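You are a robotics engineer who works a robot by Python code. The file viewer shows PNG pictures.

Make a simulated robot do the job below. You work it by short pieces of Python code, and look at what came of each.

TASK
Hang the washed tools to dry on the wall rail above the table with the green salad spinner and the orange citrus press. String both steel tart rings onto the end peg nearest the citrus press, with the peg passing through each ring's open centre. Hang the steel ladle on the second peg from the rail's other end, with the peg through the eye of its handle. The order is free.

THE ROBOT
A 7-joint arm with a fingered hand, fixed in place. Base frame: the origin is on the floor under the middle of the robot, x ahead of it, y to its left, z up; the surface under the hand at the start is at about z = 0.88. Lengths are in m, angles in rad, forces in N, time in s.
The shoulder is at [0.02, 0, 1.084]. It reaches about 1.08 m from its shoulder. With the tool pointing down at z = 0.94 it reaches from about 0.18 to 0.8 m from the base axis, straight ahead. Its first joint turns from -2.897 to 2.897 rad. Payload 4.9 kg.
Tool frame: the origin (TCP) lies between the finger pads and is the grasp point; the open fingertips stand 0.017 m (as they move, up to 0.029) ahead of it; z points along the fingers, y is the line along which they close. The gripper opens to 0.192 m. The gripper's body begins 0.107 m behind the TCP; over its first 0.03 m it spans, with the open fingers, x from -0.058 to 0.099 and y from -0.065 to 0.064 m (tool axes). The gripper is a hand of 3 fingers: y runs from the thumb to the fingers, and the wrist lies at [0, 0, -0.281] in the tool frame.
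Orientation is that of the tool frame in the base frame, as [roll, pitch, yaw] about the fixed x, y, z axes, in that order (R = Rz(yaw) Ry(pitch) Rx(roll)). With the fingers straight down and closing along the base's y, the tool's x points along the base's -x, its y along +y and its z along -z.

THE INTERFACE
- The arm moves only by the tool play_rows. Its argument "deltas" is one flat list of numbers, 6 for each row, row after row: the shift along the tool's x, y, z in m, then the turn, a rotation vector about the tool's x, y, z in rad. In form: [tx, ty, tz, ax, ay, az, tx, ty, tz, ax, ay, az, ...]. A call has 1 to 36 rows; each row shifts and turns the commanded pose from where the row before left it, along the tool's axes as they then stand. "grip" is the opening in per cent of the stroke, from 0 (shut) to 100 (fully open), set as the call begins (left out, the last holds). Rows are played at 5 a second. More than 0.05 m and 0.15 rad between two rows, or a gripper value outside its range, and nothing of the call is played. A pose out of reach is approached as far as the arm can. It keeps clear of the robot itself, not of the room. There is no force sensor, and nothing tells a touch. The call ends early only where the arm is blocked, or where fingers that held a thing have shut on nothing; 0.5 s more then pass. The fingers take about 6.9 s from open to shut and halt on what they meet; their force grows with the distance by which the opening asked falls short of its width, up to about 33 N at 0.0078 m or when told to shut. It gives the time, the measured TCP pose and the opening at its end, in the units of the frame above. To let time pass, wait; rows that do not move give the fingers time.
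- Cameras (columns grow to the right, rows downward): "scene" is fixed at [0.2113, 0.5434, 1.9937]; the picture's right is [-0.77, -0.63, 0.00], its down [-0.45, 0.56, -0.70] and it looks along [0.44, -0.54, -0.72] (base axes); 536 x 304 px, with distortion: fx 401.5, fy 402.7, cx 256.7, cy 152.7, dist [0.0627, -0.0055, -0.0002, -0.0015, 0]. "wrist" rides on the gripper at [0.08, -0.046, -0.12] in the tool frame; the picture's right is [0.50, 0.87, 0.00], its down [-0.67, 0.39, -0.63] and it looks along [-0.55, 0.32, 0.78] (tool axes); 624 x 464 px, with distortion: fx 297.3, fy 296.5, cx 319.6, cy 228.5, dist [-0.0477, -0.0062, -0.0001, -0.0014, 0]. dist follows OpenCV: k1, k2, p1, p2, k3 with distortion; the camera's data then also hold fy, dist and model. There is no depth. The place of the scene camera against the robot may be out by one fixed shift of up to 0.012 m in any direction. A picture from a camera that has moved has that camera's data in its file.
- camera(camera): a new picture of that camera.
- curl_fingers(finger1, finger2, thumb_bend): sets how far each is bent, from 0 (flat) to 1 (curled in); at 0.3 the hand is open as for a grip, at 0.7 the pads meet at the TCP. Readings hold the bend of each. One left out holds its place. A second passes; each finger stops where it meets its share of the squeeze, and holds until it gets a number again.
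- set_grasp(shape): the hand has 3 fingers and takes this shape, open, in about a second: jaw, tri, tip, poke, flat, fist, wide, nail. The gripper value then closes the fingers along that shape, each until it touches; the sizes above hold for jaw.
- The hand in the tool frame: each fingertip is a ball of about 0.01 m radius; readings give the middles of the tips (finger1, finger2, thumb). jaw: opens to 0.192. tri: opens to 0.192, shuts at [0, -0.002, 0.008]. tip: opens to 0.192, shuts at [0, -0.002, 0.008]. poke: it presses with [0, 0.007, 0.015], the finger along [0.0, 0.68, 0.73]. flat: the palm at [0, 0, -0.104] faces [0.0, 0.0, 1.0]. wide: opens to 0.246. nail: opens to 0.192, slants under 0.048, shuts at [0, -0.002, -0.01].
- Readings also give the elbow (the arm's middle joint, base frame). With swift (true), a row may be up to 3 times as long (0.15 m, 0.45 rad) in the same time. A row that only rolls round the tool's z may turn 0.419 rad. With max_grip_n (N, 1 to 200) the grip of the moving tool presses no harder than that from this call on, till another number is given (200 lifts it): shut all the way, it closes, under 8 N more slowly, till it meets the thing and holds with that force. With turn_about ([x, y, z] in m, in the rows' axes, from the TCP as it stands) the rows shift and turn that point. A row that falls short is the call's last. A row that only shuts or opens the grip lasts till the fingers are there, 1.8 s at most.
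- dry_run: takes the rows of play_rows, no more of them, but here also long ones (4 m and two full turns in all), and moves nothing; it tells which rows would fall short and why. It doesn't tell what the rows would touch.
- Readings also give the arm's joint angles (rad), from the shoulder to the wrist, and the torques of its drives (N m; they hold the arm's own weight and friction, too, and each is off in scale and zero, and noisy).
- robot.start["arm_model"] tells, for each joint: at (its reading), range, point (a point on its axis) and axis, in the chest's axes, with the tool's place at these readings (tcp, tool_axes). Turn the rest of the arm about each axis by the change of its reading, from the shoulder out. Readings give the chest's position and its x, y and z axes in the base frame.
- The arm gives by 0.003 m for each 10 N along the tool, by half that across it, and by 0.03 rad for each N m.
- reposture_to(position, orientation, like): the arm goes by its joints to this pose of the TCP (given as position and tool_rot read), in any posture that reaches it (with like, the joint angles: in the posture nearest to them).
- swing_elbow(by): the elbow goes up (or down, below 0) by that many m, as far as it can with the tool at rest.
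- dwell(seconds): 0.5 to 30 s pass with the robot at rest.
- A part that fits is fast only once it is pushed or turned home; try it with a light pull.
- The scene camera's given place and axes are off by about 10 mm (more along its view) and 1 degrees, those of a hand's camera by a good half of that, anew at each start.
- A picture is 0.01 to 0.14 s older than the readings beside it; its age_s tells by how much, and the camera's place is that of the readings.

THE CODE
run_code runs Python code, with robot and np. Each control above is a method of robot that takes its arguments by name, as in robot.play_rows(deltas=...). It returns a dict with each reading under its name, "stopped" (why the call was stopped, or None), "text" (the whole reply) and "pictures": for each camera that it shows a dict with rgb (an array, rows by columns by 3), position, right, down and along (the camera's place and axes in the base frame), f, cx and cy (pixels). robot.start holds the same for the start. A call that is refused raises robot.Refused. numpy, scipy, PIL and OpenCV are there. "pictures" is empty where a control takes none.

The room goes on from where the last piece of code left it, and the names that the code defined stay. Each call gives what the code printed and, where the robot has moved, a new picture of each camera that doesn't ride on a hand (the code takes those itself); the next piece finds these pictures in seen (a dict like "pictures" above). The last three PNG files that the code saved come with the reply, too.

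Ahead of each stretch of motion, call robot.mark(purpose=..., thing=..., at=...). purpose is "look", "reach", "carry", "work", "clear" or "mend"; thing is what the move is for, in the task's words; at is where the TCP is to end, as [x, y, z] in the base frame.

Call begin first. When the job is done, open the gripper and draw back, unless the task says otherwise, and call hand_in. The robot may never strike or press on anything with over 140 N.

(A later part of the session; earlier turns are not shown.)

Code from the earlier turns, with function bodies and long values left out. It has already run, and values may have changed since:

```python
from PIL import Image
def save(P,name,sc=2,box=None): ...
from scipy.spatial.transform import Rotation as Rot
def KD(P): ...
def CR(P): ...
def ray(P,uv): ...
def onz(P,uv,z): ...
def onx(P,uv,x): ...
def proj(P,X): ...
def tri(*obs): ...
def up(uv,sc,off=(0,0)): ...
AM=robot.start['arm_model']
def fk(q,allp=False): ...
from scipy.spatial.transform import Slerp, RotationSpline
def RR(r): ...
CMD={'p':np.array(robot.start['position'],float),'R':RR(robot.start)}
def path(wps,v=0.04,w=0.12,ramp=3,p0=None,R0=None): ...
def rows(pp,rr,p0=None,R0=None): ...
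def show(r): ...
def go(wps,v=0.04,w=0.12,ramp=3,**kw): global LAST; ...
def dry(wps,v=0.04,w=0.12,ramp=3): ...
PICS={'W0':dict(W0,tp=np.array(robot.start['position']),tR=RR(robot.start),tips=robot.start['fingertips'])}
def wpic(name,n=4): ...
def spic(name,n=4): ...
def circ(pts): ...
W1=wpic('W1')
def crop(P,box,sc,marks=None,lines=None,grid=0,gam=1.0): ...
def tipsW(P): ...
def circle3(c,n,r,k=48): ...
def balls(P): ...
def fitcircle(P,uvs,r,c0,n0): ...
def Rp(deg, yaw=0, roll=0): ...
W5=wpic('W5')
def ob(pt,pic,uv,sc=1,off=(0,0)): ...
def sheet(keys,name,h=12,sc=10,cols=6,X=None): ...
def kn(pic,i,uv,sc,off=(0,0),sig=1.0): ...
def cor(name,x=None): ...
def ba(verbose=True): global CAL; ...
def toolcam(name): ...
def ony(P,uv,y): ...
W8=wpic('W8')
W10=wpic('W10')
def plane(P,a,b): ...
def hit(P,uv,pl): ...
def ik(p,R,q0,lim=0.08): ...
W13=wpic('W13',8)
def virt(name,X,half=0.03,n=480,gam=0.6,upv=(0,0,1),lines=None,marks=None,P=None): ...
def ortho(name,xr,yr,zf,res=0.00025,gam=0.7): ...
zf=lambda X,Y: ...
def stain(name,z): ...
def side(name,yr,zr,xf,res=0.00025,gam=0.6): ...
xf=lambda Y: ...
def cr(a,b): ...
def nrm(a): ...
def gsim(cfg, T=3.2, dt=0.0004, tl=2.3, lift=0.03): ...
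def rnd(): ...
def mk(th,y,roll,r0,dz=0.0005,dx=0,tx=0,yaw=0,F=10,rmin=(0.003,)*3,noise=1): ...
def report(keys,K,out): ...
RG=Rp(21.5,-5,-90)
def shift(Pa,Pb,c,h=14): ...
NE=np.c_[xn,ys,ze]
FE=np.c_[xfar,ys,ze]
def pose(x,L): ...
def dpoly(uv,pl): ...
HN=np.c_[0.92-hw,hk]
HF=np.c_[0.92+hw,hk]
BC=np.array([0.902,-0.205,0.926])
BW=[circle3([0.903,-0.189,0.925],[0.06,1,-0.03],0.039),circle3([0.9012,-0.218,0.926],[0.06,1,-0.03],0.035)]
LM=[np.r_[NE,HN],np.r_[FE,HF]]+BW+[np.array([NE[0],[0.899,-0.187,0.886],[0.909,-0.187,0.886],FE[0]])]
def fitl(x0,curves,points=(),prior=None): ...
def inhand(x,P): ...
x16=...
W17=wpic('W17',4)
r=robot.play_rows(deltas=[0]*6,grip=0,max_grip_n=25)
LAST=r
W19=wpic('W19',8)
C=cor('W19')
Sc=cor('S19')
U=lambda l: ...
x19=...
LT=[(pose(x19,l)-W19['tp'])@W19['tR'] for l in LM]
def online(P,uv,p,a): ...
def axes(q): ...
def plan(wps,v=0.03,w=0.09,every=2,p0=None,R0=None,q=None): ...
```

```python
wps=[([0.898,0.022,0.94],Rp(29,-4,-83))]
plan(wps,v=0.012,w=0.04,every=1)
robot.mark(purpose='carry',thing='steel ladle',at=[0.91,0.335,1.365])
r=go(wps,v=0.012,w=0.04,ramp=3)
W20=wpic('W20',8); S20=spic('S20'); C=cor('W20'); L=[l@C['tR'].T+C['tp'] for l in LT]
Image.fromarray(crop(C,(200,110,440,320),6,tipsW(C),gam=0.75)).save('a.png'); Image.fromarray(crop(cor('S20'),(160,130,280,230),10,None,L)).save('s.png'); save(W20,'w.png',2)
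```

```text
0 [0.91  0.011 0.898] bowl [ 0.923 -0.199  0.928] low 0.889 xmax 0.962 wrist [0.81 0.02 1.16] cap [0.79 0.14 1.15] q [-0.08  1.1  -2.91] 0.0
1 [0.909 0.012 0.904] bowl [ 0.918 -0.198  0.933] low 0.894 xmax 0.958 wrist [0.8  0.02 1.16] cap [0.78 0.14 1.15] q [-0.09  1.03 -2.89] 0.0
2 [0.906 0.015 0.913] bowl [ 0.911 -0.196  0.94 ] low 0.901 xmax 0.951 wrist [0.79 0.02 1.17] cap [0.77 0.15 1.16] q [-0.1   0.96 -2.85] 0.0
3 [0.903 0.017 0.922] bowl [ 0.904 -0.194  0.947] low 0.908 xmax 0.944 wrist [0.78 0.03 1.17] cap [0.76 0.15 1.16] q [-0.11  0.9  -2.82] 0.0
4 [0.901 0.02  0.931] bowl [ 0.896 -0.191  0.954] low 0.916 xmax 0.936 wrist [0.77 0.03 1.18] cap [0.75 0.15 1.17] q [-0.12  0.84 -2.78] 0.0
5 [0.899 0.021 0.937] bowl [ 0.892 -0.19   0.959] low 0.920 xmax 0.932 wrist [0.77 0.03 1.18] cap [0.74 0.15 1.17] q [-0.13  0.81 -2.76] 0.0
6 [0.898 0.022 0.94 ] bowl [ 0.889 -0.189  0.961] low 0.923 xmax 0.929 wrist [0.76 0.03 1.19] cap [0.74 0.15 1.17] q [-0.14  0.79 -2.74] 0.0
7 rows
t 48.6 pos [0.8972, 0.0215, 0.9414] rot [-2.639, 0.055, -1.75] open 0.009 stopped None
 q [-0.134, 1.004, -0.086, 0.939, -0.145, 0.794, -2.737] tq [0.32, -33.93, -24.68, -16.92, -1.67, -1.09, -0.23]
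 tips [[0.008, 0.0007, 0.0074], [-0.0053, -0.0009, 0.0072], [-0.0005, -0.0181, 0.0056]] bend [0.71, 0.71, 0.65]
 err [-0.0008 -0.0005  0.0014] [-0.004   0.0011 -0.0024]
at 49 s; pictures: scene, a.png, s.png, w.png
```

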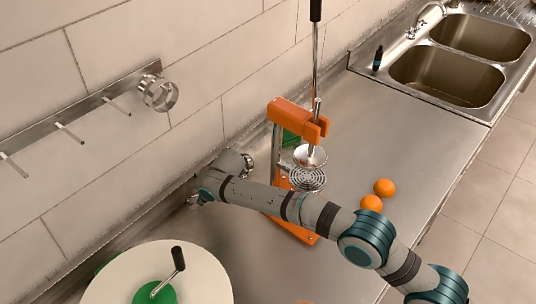

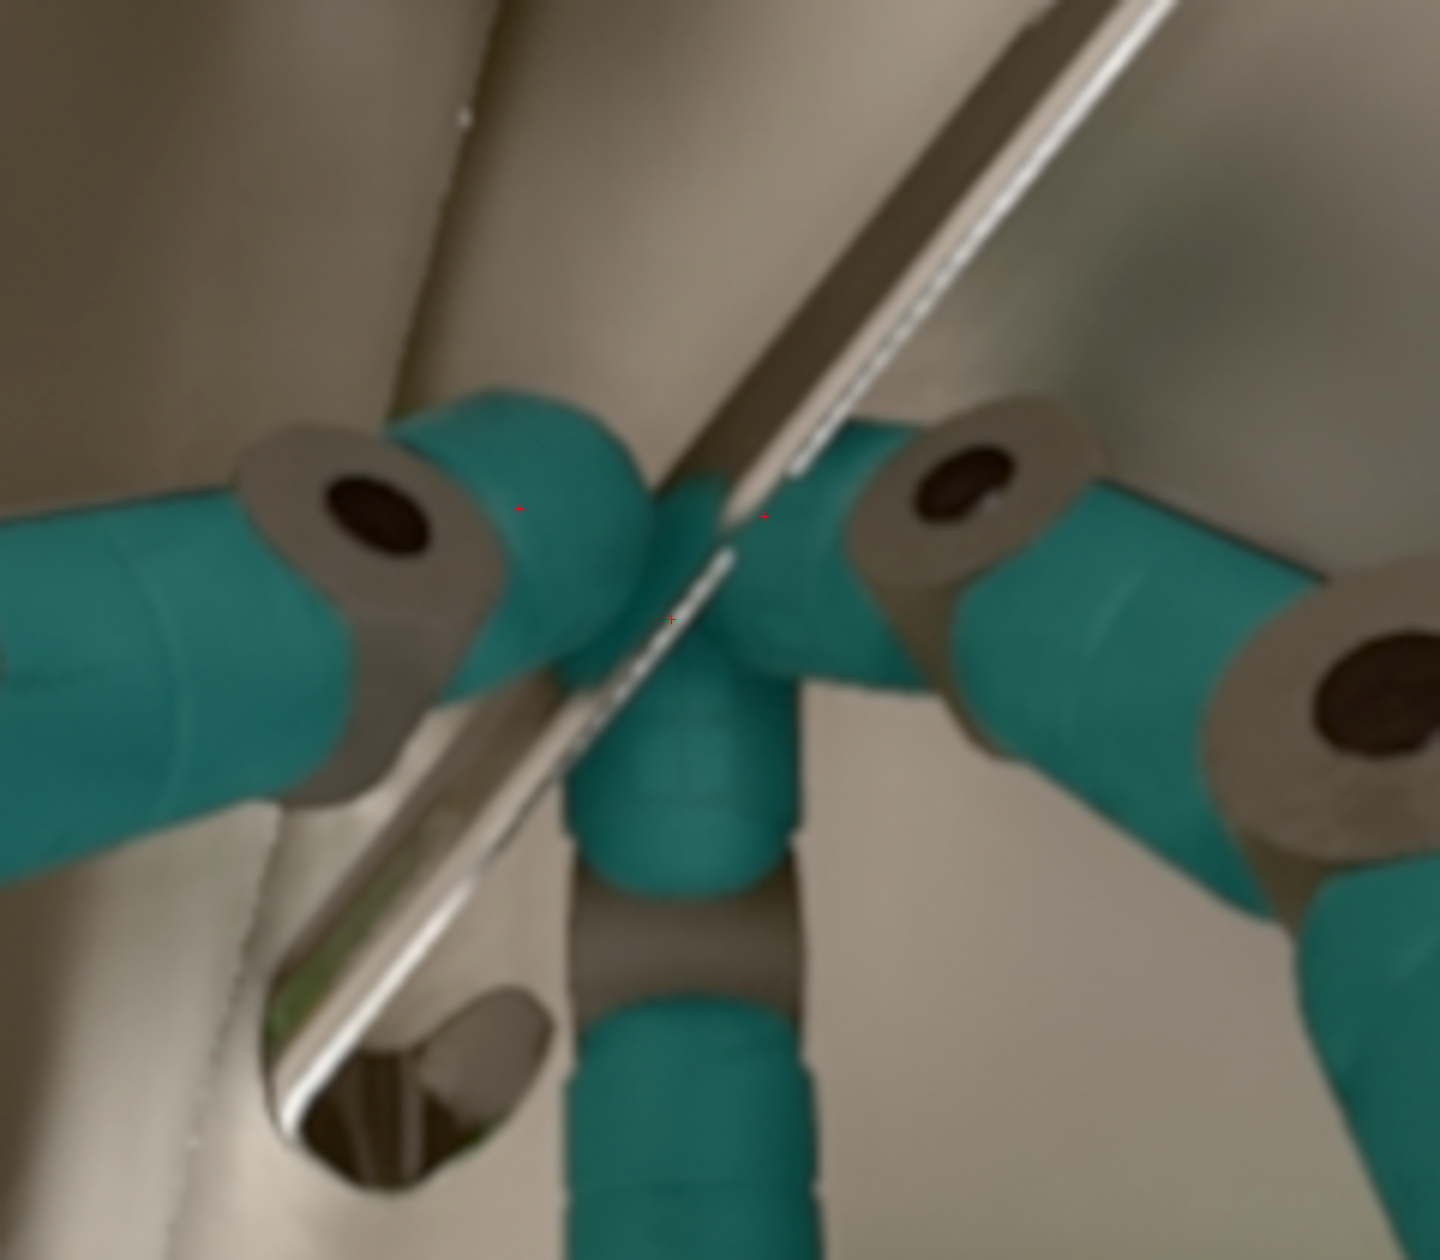

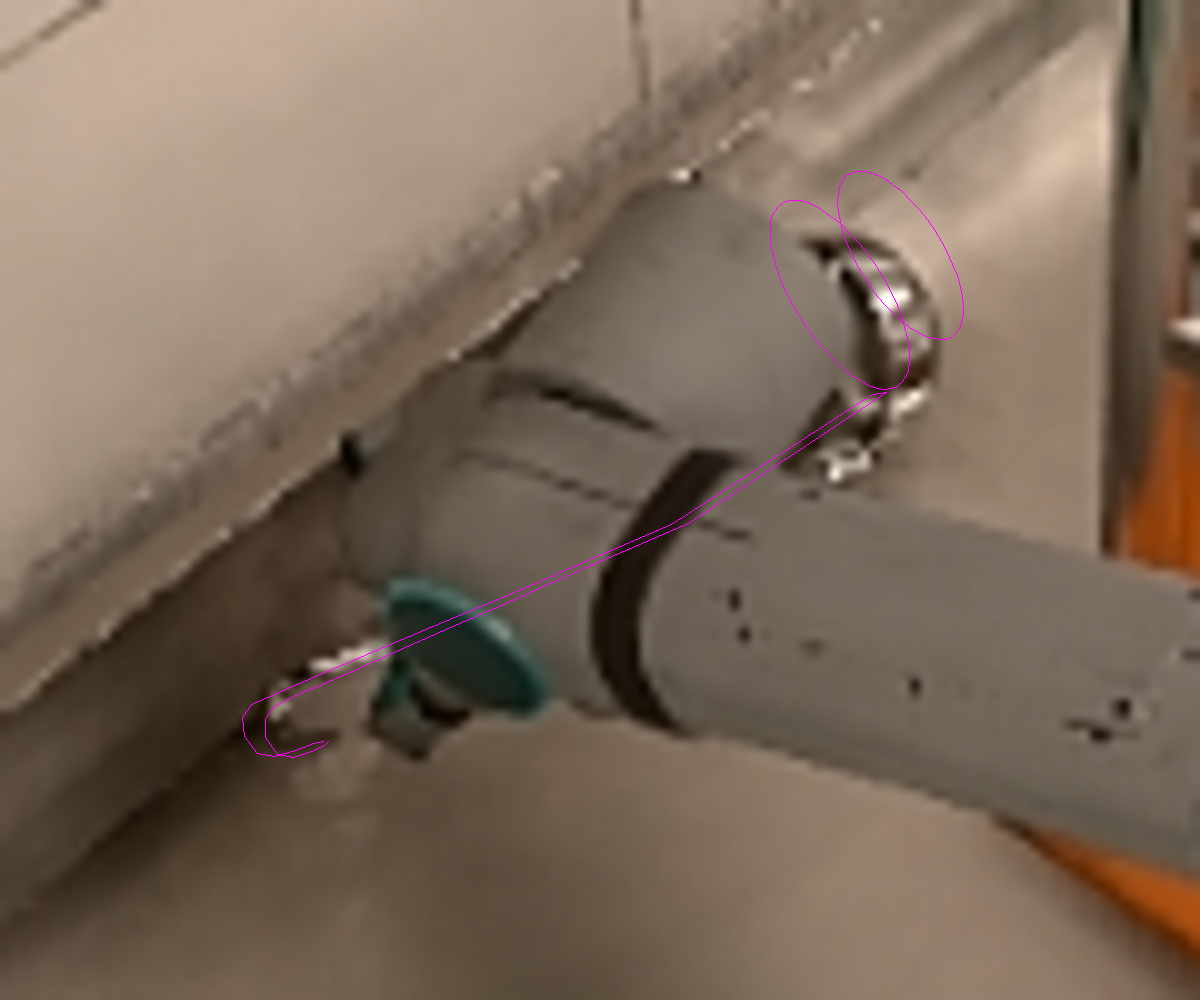

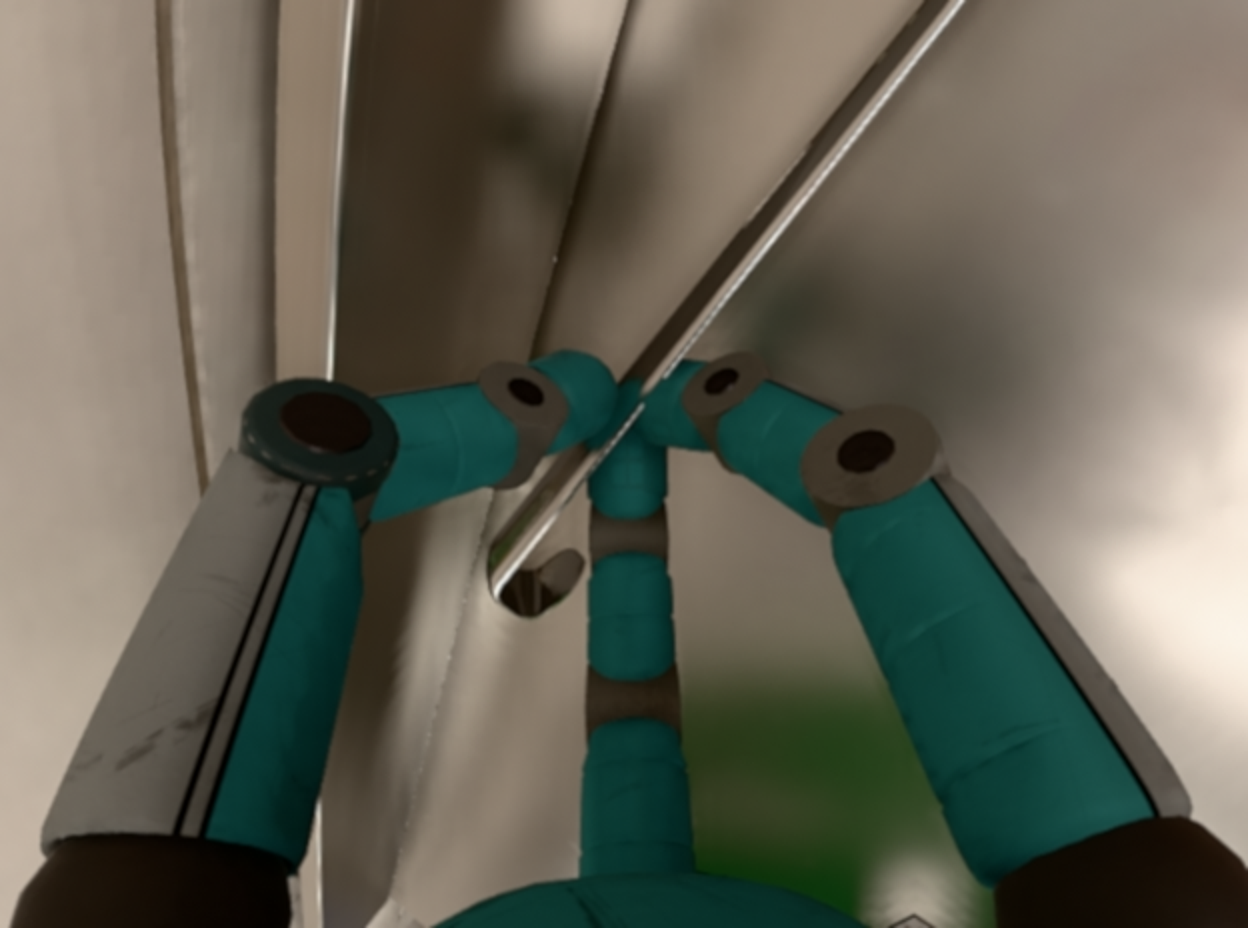

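```python
# mean wrist camera in the tool frame (takes out the reading noise)
Ts=[toolcam(n) for n in PICS if n[0]=='W']
TC={k:np.mean([t[k] for t in Ts],0) for k in ('position','right','down','along')}; print(TC, np.std([t['position'] for t in Ts],0))
def tc(name): return dict(PICS[name],**TC)
def stool(name):
    P=cor(name); R=P['tR']; Q=dict(P); Q['position']=R.T@(P['position']-P['tp'])
    for k in ('right','down','along'): Q[k]=R.T@P[k]
    return Q
ID=dict(tp=np.zeros(3),tR=np.eye(3))
xt=np.r_[W19['tR'].T@(x19[:3]-W19['tp']),Rot.from_matrix(W19['tR'].T@Rot.from_rotvec(x19[3:]).as_matrix()).as_rotvec()]
C=tc('W20'); Sc=stool('S20')
x20=fitl(xt,[(C,NE,U([(1172,3),(1030,180),(885,365),(680,620),(520,828),(350,1045)]),1),(C,FE,U([(1050,10),(905,185),(745,385),(675,470),(440,770),(290,968)]),1),(C,HN,U([(300,1145),(350,1182),(390,1189),(450,1165),(505,1118),(540,1060)]),1.5),(C,HF,U([(385,1047),(425,1038),(470,1005)]),2)],
 [(C,[0.92,0.0525,0.8834],U([(535,1003)])[0],2),(Sc,HN[0],up((277,706),10,(160,130)),1),(Sc,BC,up((832,352),10,(160,130)),1.5)],prior=lambda x:[((pose(x,BW[0])@W20['tR'].T+W20['tp'])[:,2].min()-0.882)/0.004,(x[1]+0.009)/0.001,(x[0]+0.002)/0.002])
inhand(x20,ID); LT=[pose(x20,l) for l in LM]
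Image.fromarray(crop(C,(200,0,500,330),4,np.array(W20['tips']),LT[:2],gam=0.75)).save('a.png'); Image.fromarray(crop(Sc,(160,130,280,230),10,None,LT)).save('s.png')
print((np.r_[LT[2],LT[3]]@W20['tR'].T+W20['tp'])[:,2].min())
```

```text
{'position': array([ 0.0787, -0.0458, -0.1203]), 'right': array([ 0.4994,  0.8663, -0.001 ]), 'down': array([-0.6684,  0.3845, -0.6367]), 'along': array([-0.5512,  0.3187,  0.7711])} [0.001  0.0009 0.0009]
res [-1.  -0.4 -0.3  0.4  0.5  0.8 -0.1  0.8  0.7  0.7 -0.5 -1.3 -0.6 -0.3  0.5  0.4  1.2  1.1 -1.3 -0.7 -0.4  0.6 -1.1  1.3 -2.4  0.5 -1.2  0.1  1.1
 -0.8]
sd [0.0021 0.0005 0.0015 0.0215 0.0224 0.0204]
near edge [-0.0017 -0.0061 -0.0057] far edge [-0.0054 -0.0096  0.0098] roll 77.1
axis [-0.9724 -0.1335 -0.1914] eye [-0.0571 -0.0057 -0.0063] bowl [ 0.2099 -0.0348  0.0325]
0.8811428950074343
at 49 s; pictures: a.png, s.png
```

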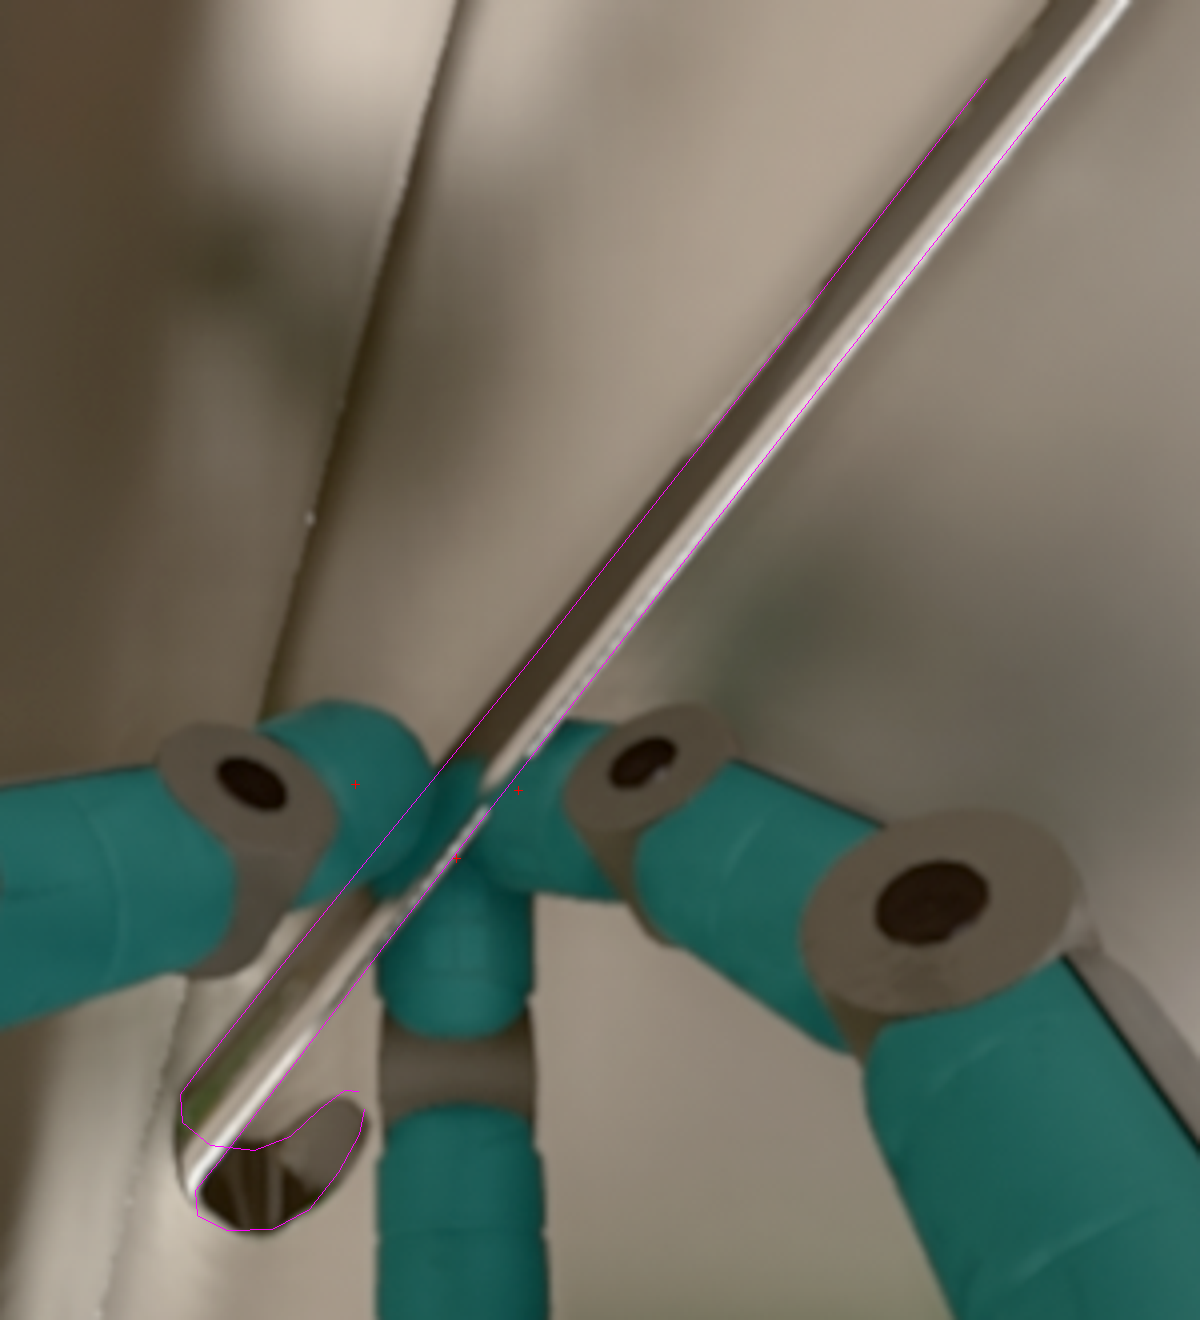

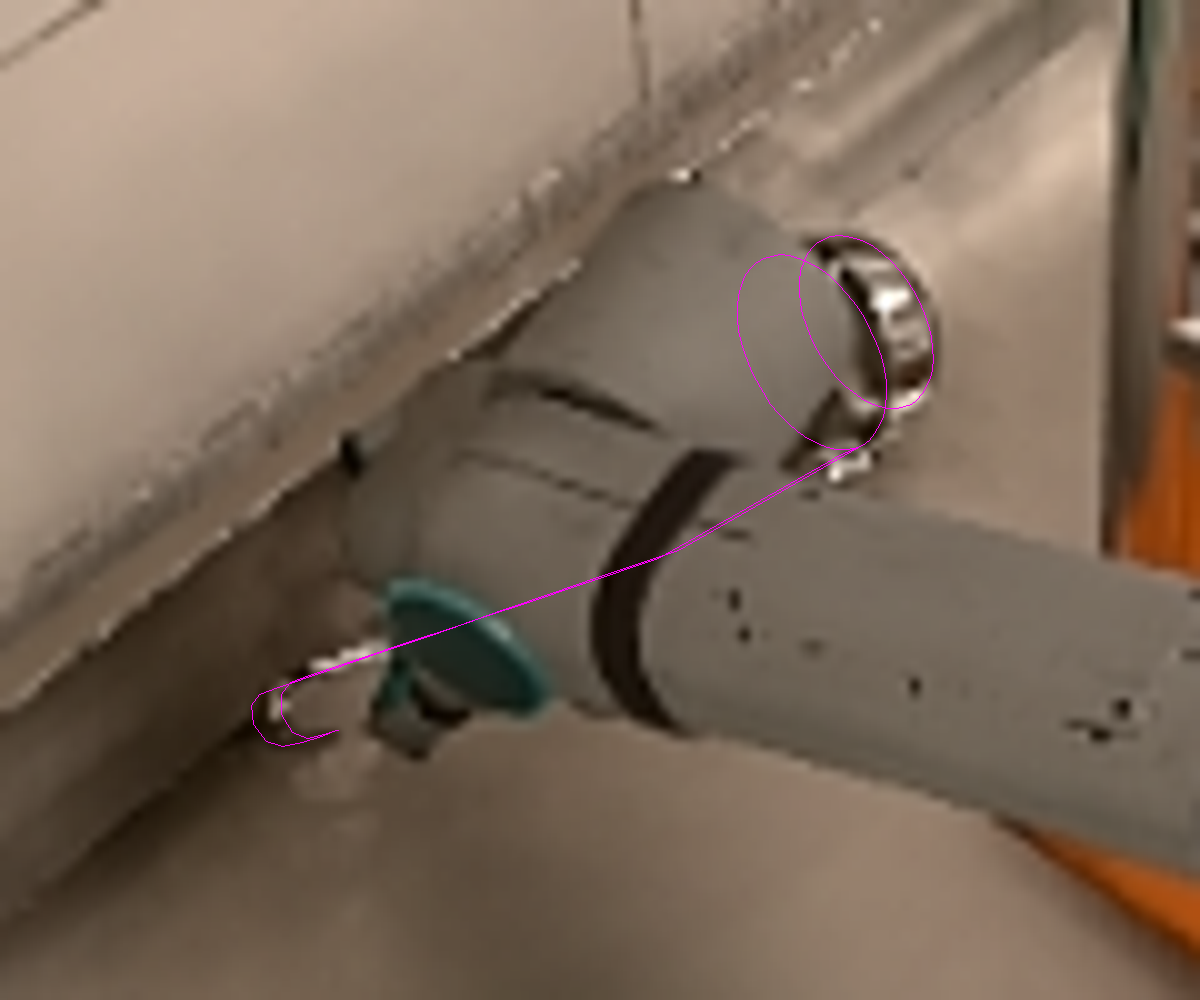

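```python
def ontable(xy,R,gap): return (np.r_[xy,0.882+gap-(np.r_[LT[2],LT[3]]@R.T)[:,2].min()],R)
wps=[ontable([0.902,0.045],Rp(39,-2,-74),0.001),ontable([0.905,0.07],Rp(49,0,-62),0.002),ontable([0.903,0.10],Rp(60,0,-40),0.004),ontable([0.895,0.118],Rp(68,0,-15),0.012),ontable([0.88,0.13],Rp(74,0,3),0.05)]
plan(wps,v=0.025,w=0.08)
d=dry(wps,v=0.025,w=0.08)
```

```text
0 [0.899 0.025 0.942] bowl [ 0.906 -0.187  0.916] low 0.880 xmax 0.945 wrist [0.76 0.03 1.18] cap [0.73 0.16 1.17] q [-0.15  0.75 -2.72] 0.0
2 [0.901 0.038 0.954] bowl [ 0.9   -0.172  0.919] low 0.882 xmax 0.939 wrist [0.74 0.05 1.18] cap [0.71 0.16 1.16] q [-0.22  0.58 -2.56] 0.0
4 [0.903 0.054 0.972] bowl [ 0.893 -0.153  0.921] low 0.884 xmax 0.933 wrist [0.71 0.06 1.18] cap [0.67 0.17 1.14] q [-0.35  0.4  -2.32] 0.0
6 [0.905 0.069 0.992] bowl [ 0.886 -0.132  0.921] low 0.884 xmax 0.926 wrist [0.69 0.07 1.18] cap [0.64 0.16 1.12] q [-0.6   0.25 -1.95] 0.0
8 [0.905 0.081 1.015] bowl [ 0.877 -0.109  0.921] low 0.884 xmax 0.918 wrist [0.68 0.08 1.18] cap [0.62 0.15 1.1 ] q [-0.91  0.18 -1.52] 0.0
10 [0.904 0.092 1.037] bowl [ 0.869 -0.084  0.921] low 0.885 xmax 0.909 wrist [0.67 0.09 1.19] cap [0.61 0.14 1.09] q [-1.07  0.18 -1.23] 0.0
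12 [0.903 0.101 1.059] bowl [ 0.862 -0.056  0.92 ] low 0.886 xmax 0.903 wrist [0.66 0.1  1.2 ] cap [0.6  0.14 1.1 ] q [-1.13  0.19 -1.03] 0.0
14 [0.901 0.108 1.077] bowl [ 0.857 -0.028  0.917] low 0.886 xmax 0.898 wrist [0.65 0.11 1.2 ] cap [0.6  0.15 1.1 ] q [-1.16  0.21 -0.86] 0.0
16 [0.898 0.113 1.094] bowl [0.855 0.003 0.916] low 0.888 xmax 0.895 wrist [0.64 0.11 1.21] cap [0.59 0.15 1.1 ] q [-1.18  0.22 -0.69] 0.0
18 [0.894 0.119 1.113] bowl [0.854 0.036 0.921] low 0.896 xmax 0.894 wrist [0.63 0.12 1.22] cap [0.59 0.16 1.11] q [-1.19  0.23 -0.54] 0.0
20 [0.888 0.125 1.136] bowl [0.853 0.071 0.932] low 0.911 xmax 0.893 wrist [0.62 0.12 1.23] cap [0.58 0.16 1.11] q [-1.2   0.25 -0.4 ] 0.0
22 [0.881 0.129 1.157] bowl [0.854 0.101 0.947] low 0.928 xmax 0.893 wrist [0.61 0.13 1.24] cap [0.58 0.16 1.12] q [-1.28  0.25 -0.2 ] 0.0
23 [0.88  0.13  1.161] bowl [0.854 0.107 0.95 ] low 0.932 xmax 0.894 wrist [0.61 0.13 1.24] cap [0.58 0.15 1.12] q [-1.33  0.24 -0.13] 0.0
24 every row is in reach
fingertips at the last pose, as now bent (base frame): [[0.884, 0.131, 1.155], [0.887, 0.128, 1.167], [0.884, 0.112, 1.161]]
at 49 s; pictures: scene
```

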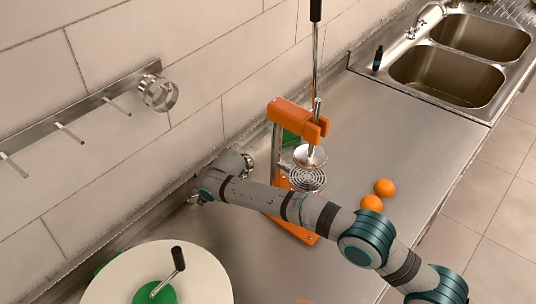

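```python
r=go(wps,v=0.025,w=0.08)
W21=wpic('W21',8); S21=spic('S21'); C=tc('W21'); Sc=stool('S21')
Image.fromarray(crop(C,(200,110,440,320),6,None,LT[:2],gam=0.85)).save('a.png'); Image.fromarray(crop(Sc,(0,0,536,304),3,None,LT)).save('s.png'); save(W21,'w.png',2)
```

```text
24 rows
t 53.8 pos [0.8795, 0.1294, 1.1638] rot [2.966, 1.288, 2.956] open 0.009 stopped None
 q [-0.234, -0.087, 1.56, 0.349, -1.426, 0.227, -0.033] tq [0.09, -23.45, -27.21, -18.03, -0.68, -0.34, -0.27]
 tips [[0.008, 0.0007, 0.0074], [-0.0053, -0.0009, 0.0072], [-0.0005, -0.0181, 0.0056]] bend [0.71, 0.71, 0.65]
 err [-0.0005 -0.0006  0.0028] [-0.0016 -0.0009 -0.0024]
at 54 s; pictures: scene, a.png, s.png, w.png
```

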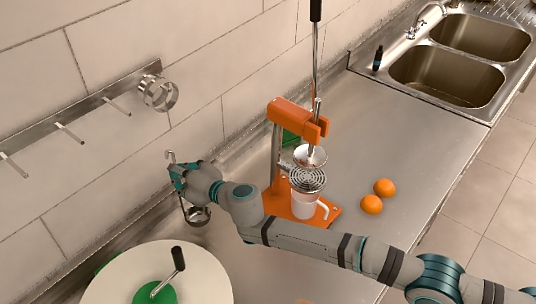

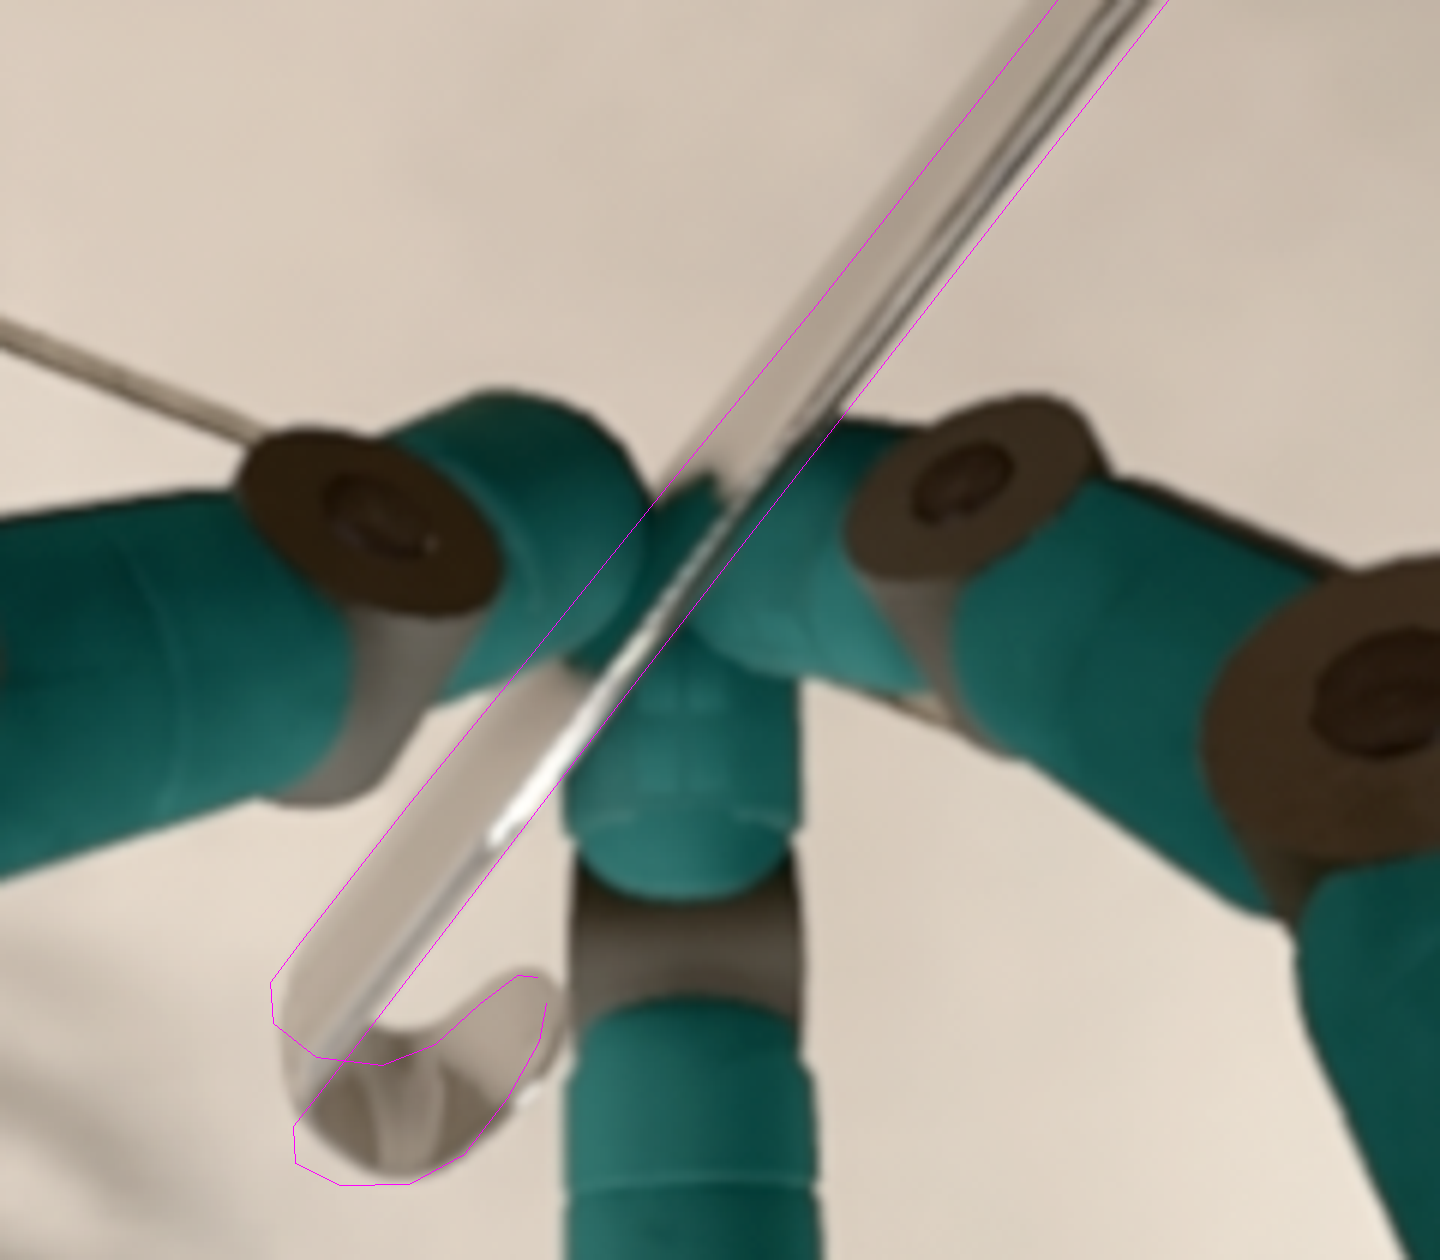

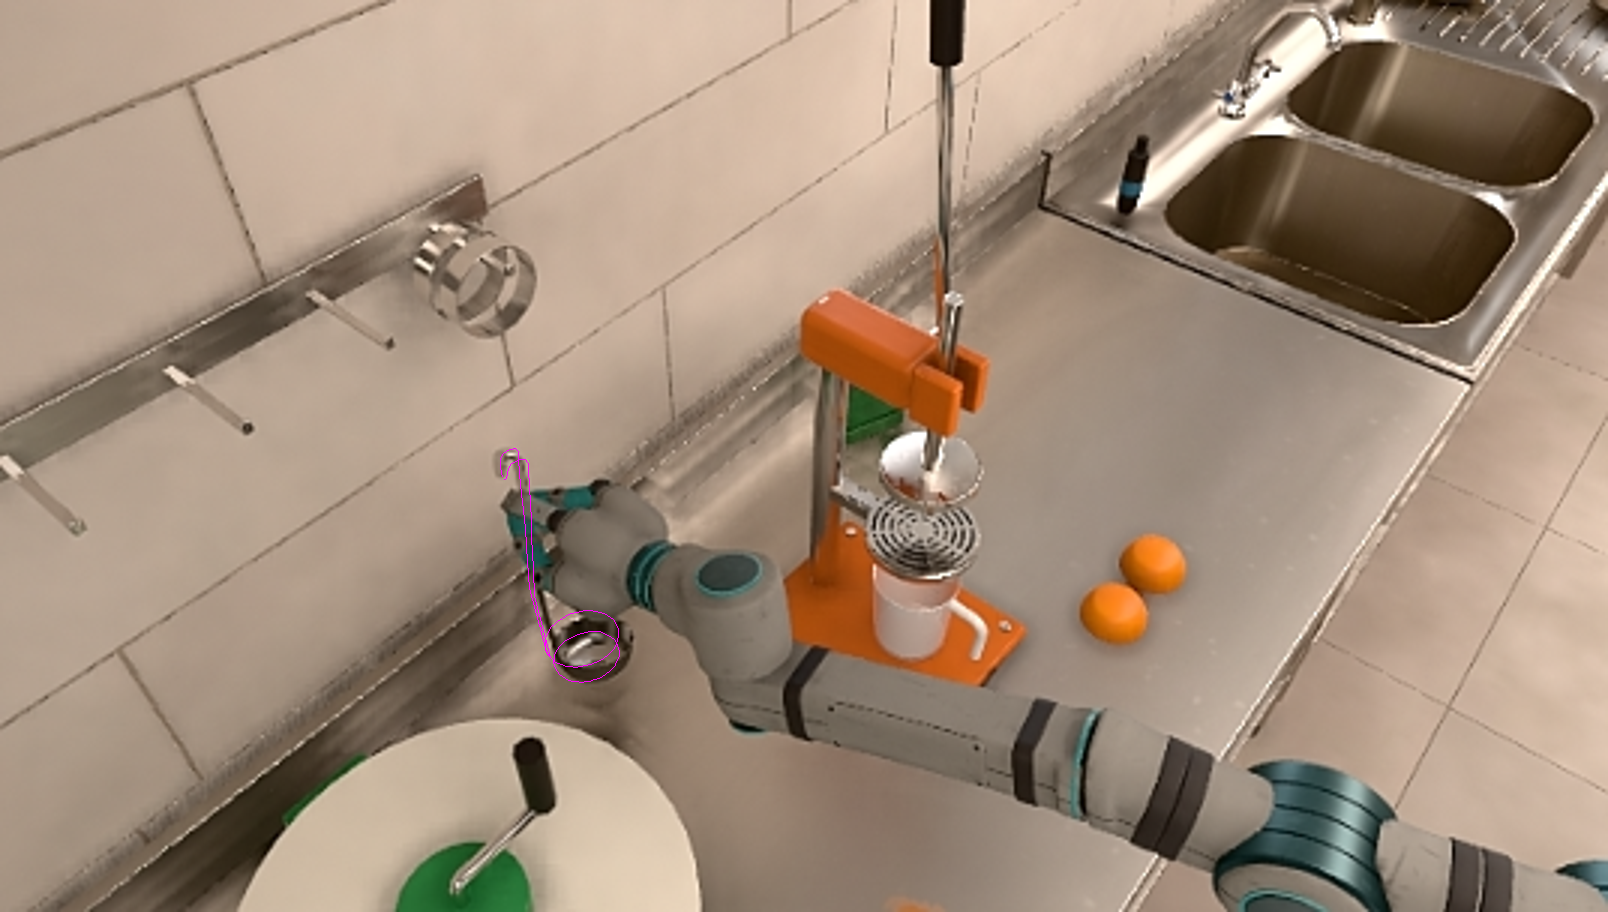

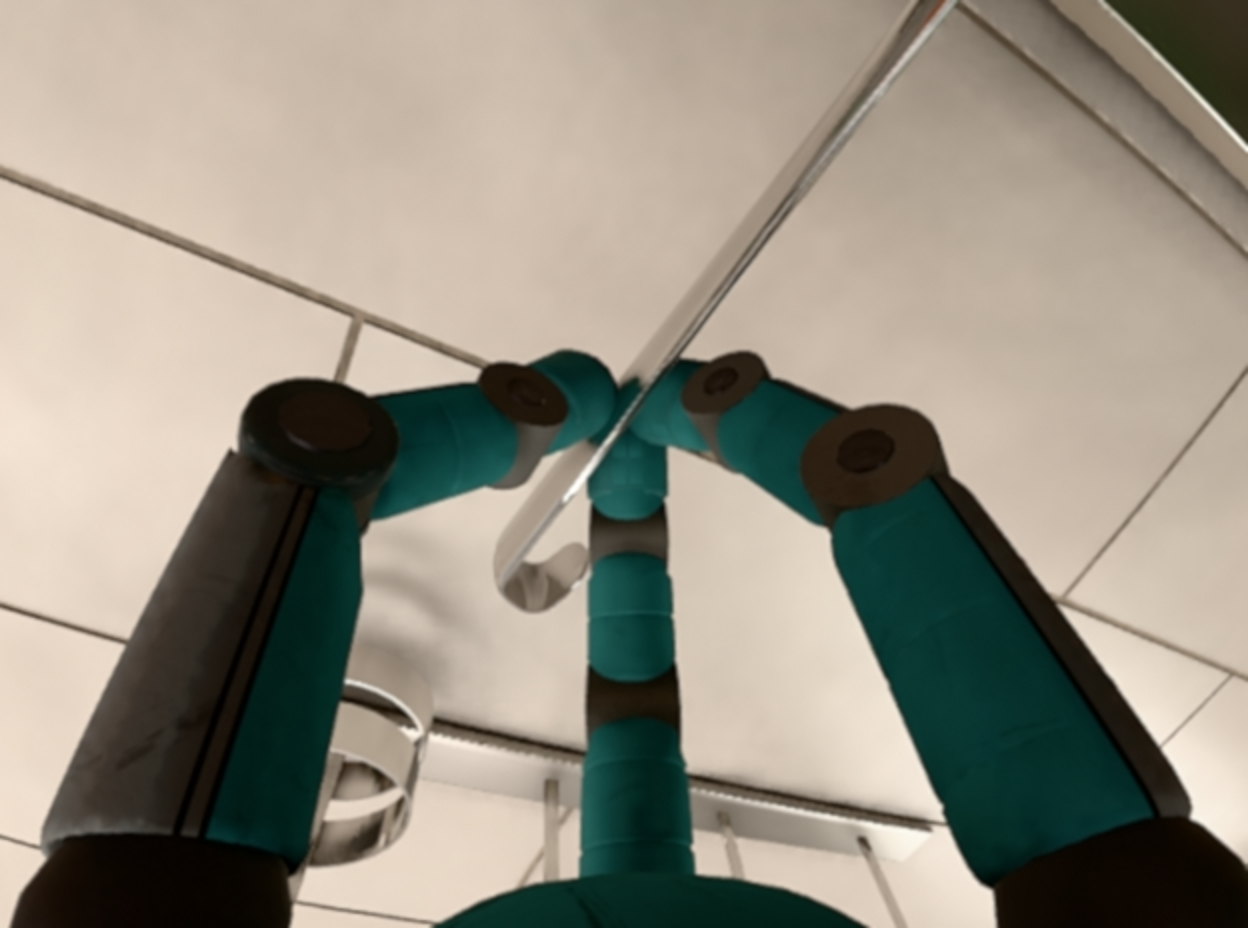

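```python
Image.fromarray(crop(S21,(155,140,225,235),12)).save('s.png')
Image.fromarray(crop(W21,(235,245,305,315),16,gam=1.6)).save('a.png')
```

```text
at 54 s; pictures: s.png, a.png
```

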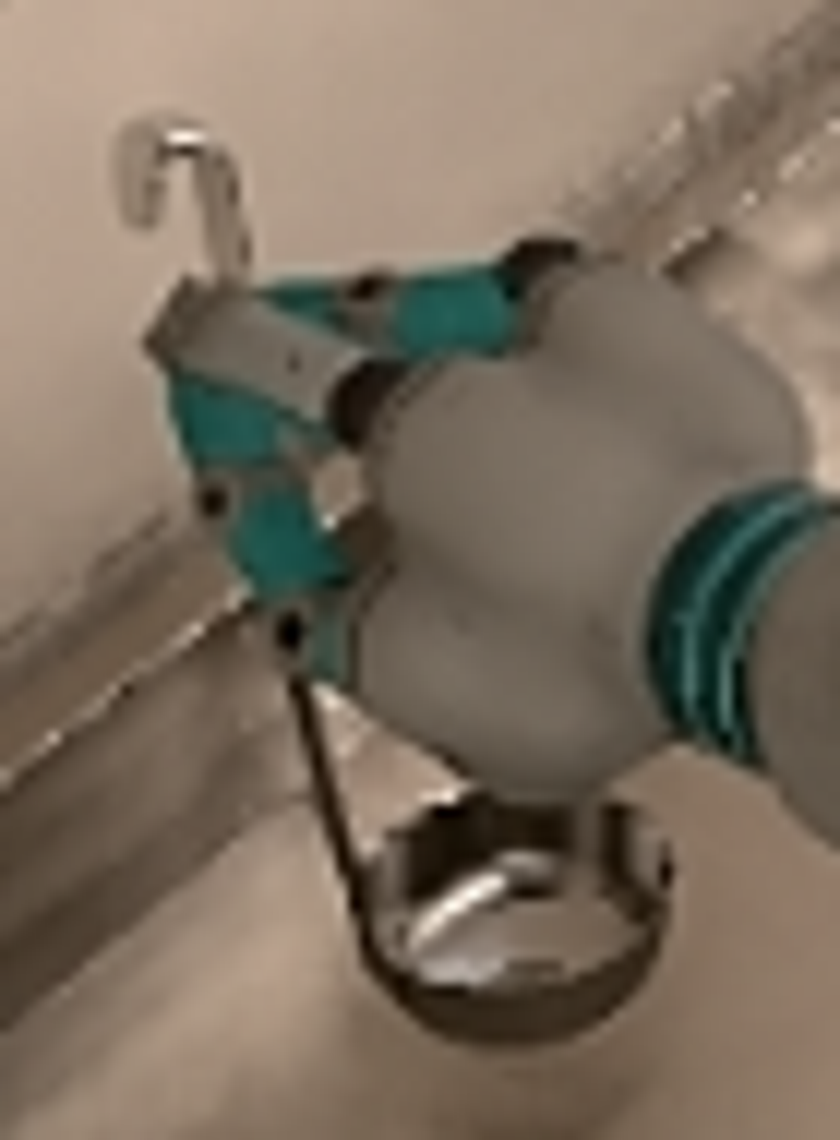

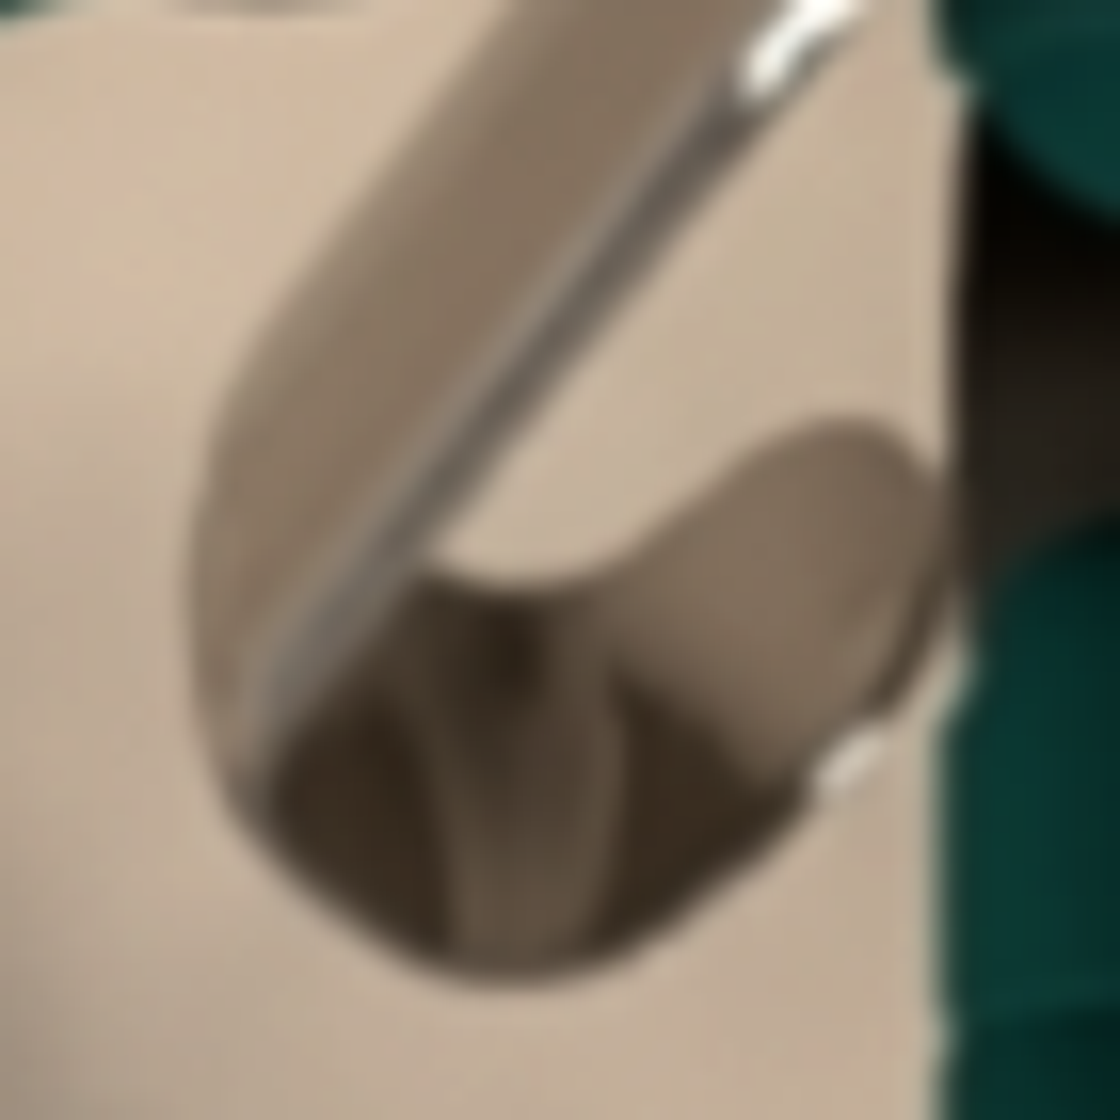

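```python
V=lambda l:[up(a,16,(235,245)) for a in l]; SS=lambda l:[up(a,12,(155,140)) for a in l]
hk=np.array([[0.064,0.9052],[0.069,0.9035],[0.0728,0.8975],[0.0725,0.8910],[0.068,0.8868],[0.061,0.8845],[0.055,0.8835],[0.0525,0.8832]]); hw=np.array([0.0102,0.0102,0.01,0.0095,0.009,0.008,0.0055,0.002])
HN=np.c_[0.92-hw,hk]; HF=np.c_[0.92+hw,hk]; HN[:,1]+=0.0005; HF[:,1]-=0.0005
BW=[circle3([0.903,-0.189,0.927],[0.06,1,-0.03],0.041),circle3([0.9012,-0.218,0.928],[0.06,1,-0.03],0.038)]
LM=[np.r_[NE[:-1],HN],np.r_[FE[:-1],HF]]+BW+[LM[4]]
C=tc('W21'); Sc=stool('S21')
x21=fitl(x20,[(C,NE,U([(1145,3),(1005,185),(870,365)])+V([(770,110),(600,320),(440,520)]),1),(C,FE,U([(1030,5),(885,190),(740,385)])+V([(500,15),(380,180),(260,335)]),1),(C,HN,V([(270,835),(380,935),(500,978),(620,950),(780,830),(900,700)]),1),(C,HF,V([(460,580),(560,585),(640,552),(760,450)]),1),
 (Sc,BW[0],SS([(367,900),(400,835),(460,795),(640,820),(668,870),(620,950),(520,985),(430,975)]),1)],
 [(C,[0.92,0.0522,0.8832],V([(910,460)])[0],1.5),(Sc,HN[2],SS([(188,142)])[0],0.7),(Sc,[0.92,0.0522,0.8832],SS([(140,222)])[0],0.7),(Sc,[0.904,-0.187,0.886],SS([(378,952)])[0],1.5)],prior=lambda x:[(x[1]+0.009)/0.001,(x[0]+0.002)/0.003])
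inhand(x21,ID); LT=[pose(x21,l) for l in LM]
Image.fromarray(crop(C,(235,215,335,315),12,None,LT[:2])).save('a.png'); Image.fromarray(crop(Sc,(155,140,225,235),12,None,LT)).save('s.png')
COM=np.array([0.9085,-0.115,0.904]); HC=np.array([0.92,0.066,0.8950]); AX=np.array([1,-0.06,0.]); AX/=np.linalg.norm(AX)
def hangR(x):
    upv=pose(x,HC)-pose(x,COM); upv/=np.linalg.norm(upv); a=Rot.from_rotvec(x[3:]).apply(AX); a-=upv*(a@upv); a/=np.linalg.norm(a)
    return np.array([a,np.cross(upv,a),upv])
RL=hangR(x21); print(RL, pose(x21,HC))
pl_=np.array([0.845,0.330,1.427])-RL@pose(x21,HC); print(pl_)
Rm=Slerp([0,1],Rot.from_matrix([CMD['R'],RL]))
wps=[([0.845,0.15,1.27],Rm(0.15).as_matrix()),([0.835,0.215,1.35],Rm(0.45).as_matrix()),(pl_,RL)]
plan(wps,v=0.025,w=0.08); d=dry(wps+[(pl_+[0.075,0,-0.005],RL)],v=0.025,w=0.08)
```

```text
res [-0.3 -0.1 -0.4  0.2  0.8  1.3  0.5  0.9  0.1  0.5  0.2  0.3 -0.2 -1.4  0.4  0.7  1.   2.6 -0.5  0.7  0.5 -0.   0.4 -0.5 -1.3 -2.8 -0.4  0.7  0.2
 -0.   0.3 -0.8  1.4  1.3  0.4  0.9  0.5 -0.7  0.6 -0.8]
sd [0.0013 0.0003 0.0008 0.0154 0.0178 0.014 ]
near edge [-0.0031 -0.0068 -0.0057] far edge [-0.0059 -0.01    0.01  ] roll 78.7
axis [-0.9871 -0.0991 -0.1255] eye [-0.0583 -0.0043 -0.0028] bowl [ 0.2093 -0.043   0.0191]
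[[-0.1115 -0.1959  0.9743]
 [ 0.0607  0.9772  0.2034]
 [-0.9919  0.0818 -0.097 ]] [-0.0603 -0.0038 -0.003 ]
[0.8405 0.3379 1.3672]
0 [0.877 0.13  1.169] bowl [0.838 0.097 0.962] low 0.941 xmax 0.880 wrist [0.61 0.13 1.25] cap [0.57 0.14 1.13] q [-1.41  0.23 -0.04] 0.0
2 [0.862 0.134 1.207] bowl [0.825 0.101 1.   ] low 0.979 xmax 0.867 wrist [0.59 0.13 1.28] cap [0.56 0.15 1.16] q [-1.34  0.24 -0.11] 0.0
4 [0.848 0.145 1.254] bowl [0.814 0.112 1.046] low 1.026 xmax 0.856 wrist [0.58 0.14 1.33] cap [0.54 0.17 1.21] q [-1.26  0.26 -0.2 ] 0.0
6 [0.841 0.163 1.299] bowl [0.811 0.131 1.09 ] low 1.071 xmax 0.853 wrist [0.57 0.15 1.37] cap [0.54 0.19 1.25] q [-1.18  0.28 -0.28] 0.0
8 [0.836 0.194 1.337] bowl [0.812 0.162 1.128] low 1.109 xmax 0.854 wrist [0.56 0.17 1.4 ] cap [0.53 0.22 1.28] q [-1.13  0.31 -0.33] 0.0
10 [0.835 0.239 1.357] bowl [0.821 0.209 1.146] low 1.129 xmax 0.862 wrist [0.56 0.21 1.41] cap [0.53 0.25 1.29] q [-1.16  0.32 -0.3 ] 0.0
12 [0.837 0.288 1.365] bowl [0.832 0.259 1.153] low 1.138 xmax 0.872 wrist [0.56 0.24 1.4 ] cap [0.54 0.28 1.29] q [-1.23  0.31 -0.23] 0.0
14 [0.84  0.33  1.367] bowl [0.843 0.303 1.156] low 1.140 xmax 0.883 wrist [0.57 0.27 1.4 ] cap [0.55 0.3  1.28] q [-1.29  0.31 -0.18] 0.0
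15 [0.84  0.338 1.367] bowl [0.845 0.311 1.156] low 1.140 xmax 0.885 wrist [0.57 0.28 1.39] cap [0.55 0.31 1.27] q [-1.3   0.31 -0.17] 0.0
19 every row is in reach
fingertips at the last pose, as now bent (base frame): [[0.92, 0.34, 1.357], [0.922, 0.338, 1.37], [0.923, 0.321, 1.363]]
at 54 s; pictures: scene, a.png, s.png
```

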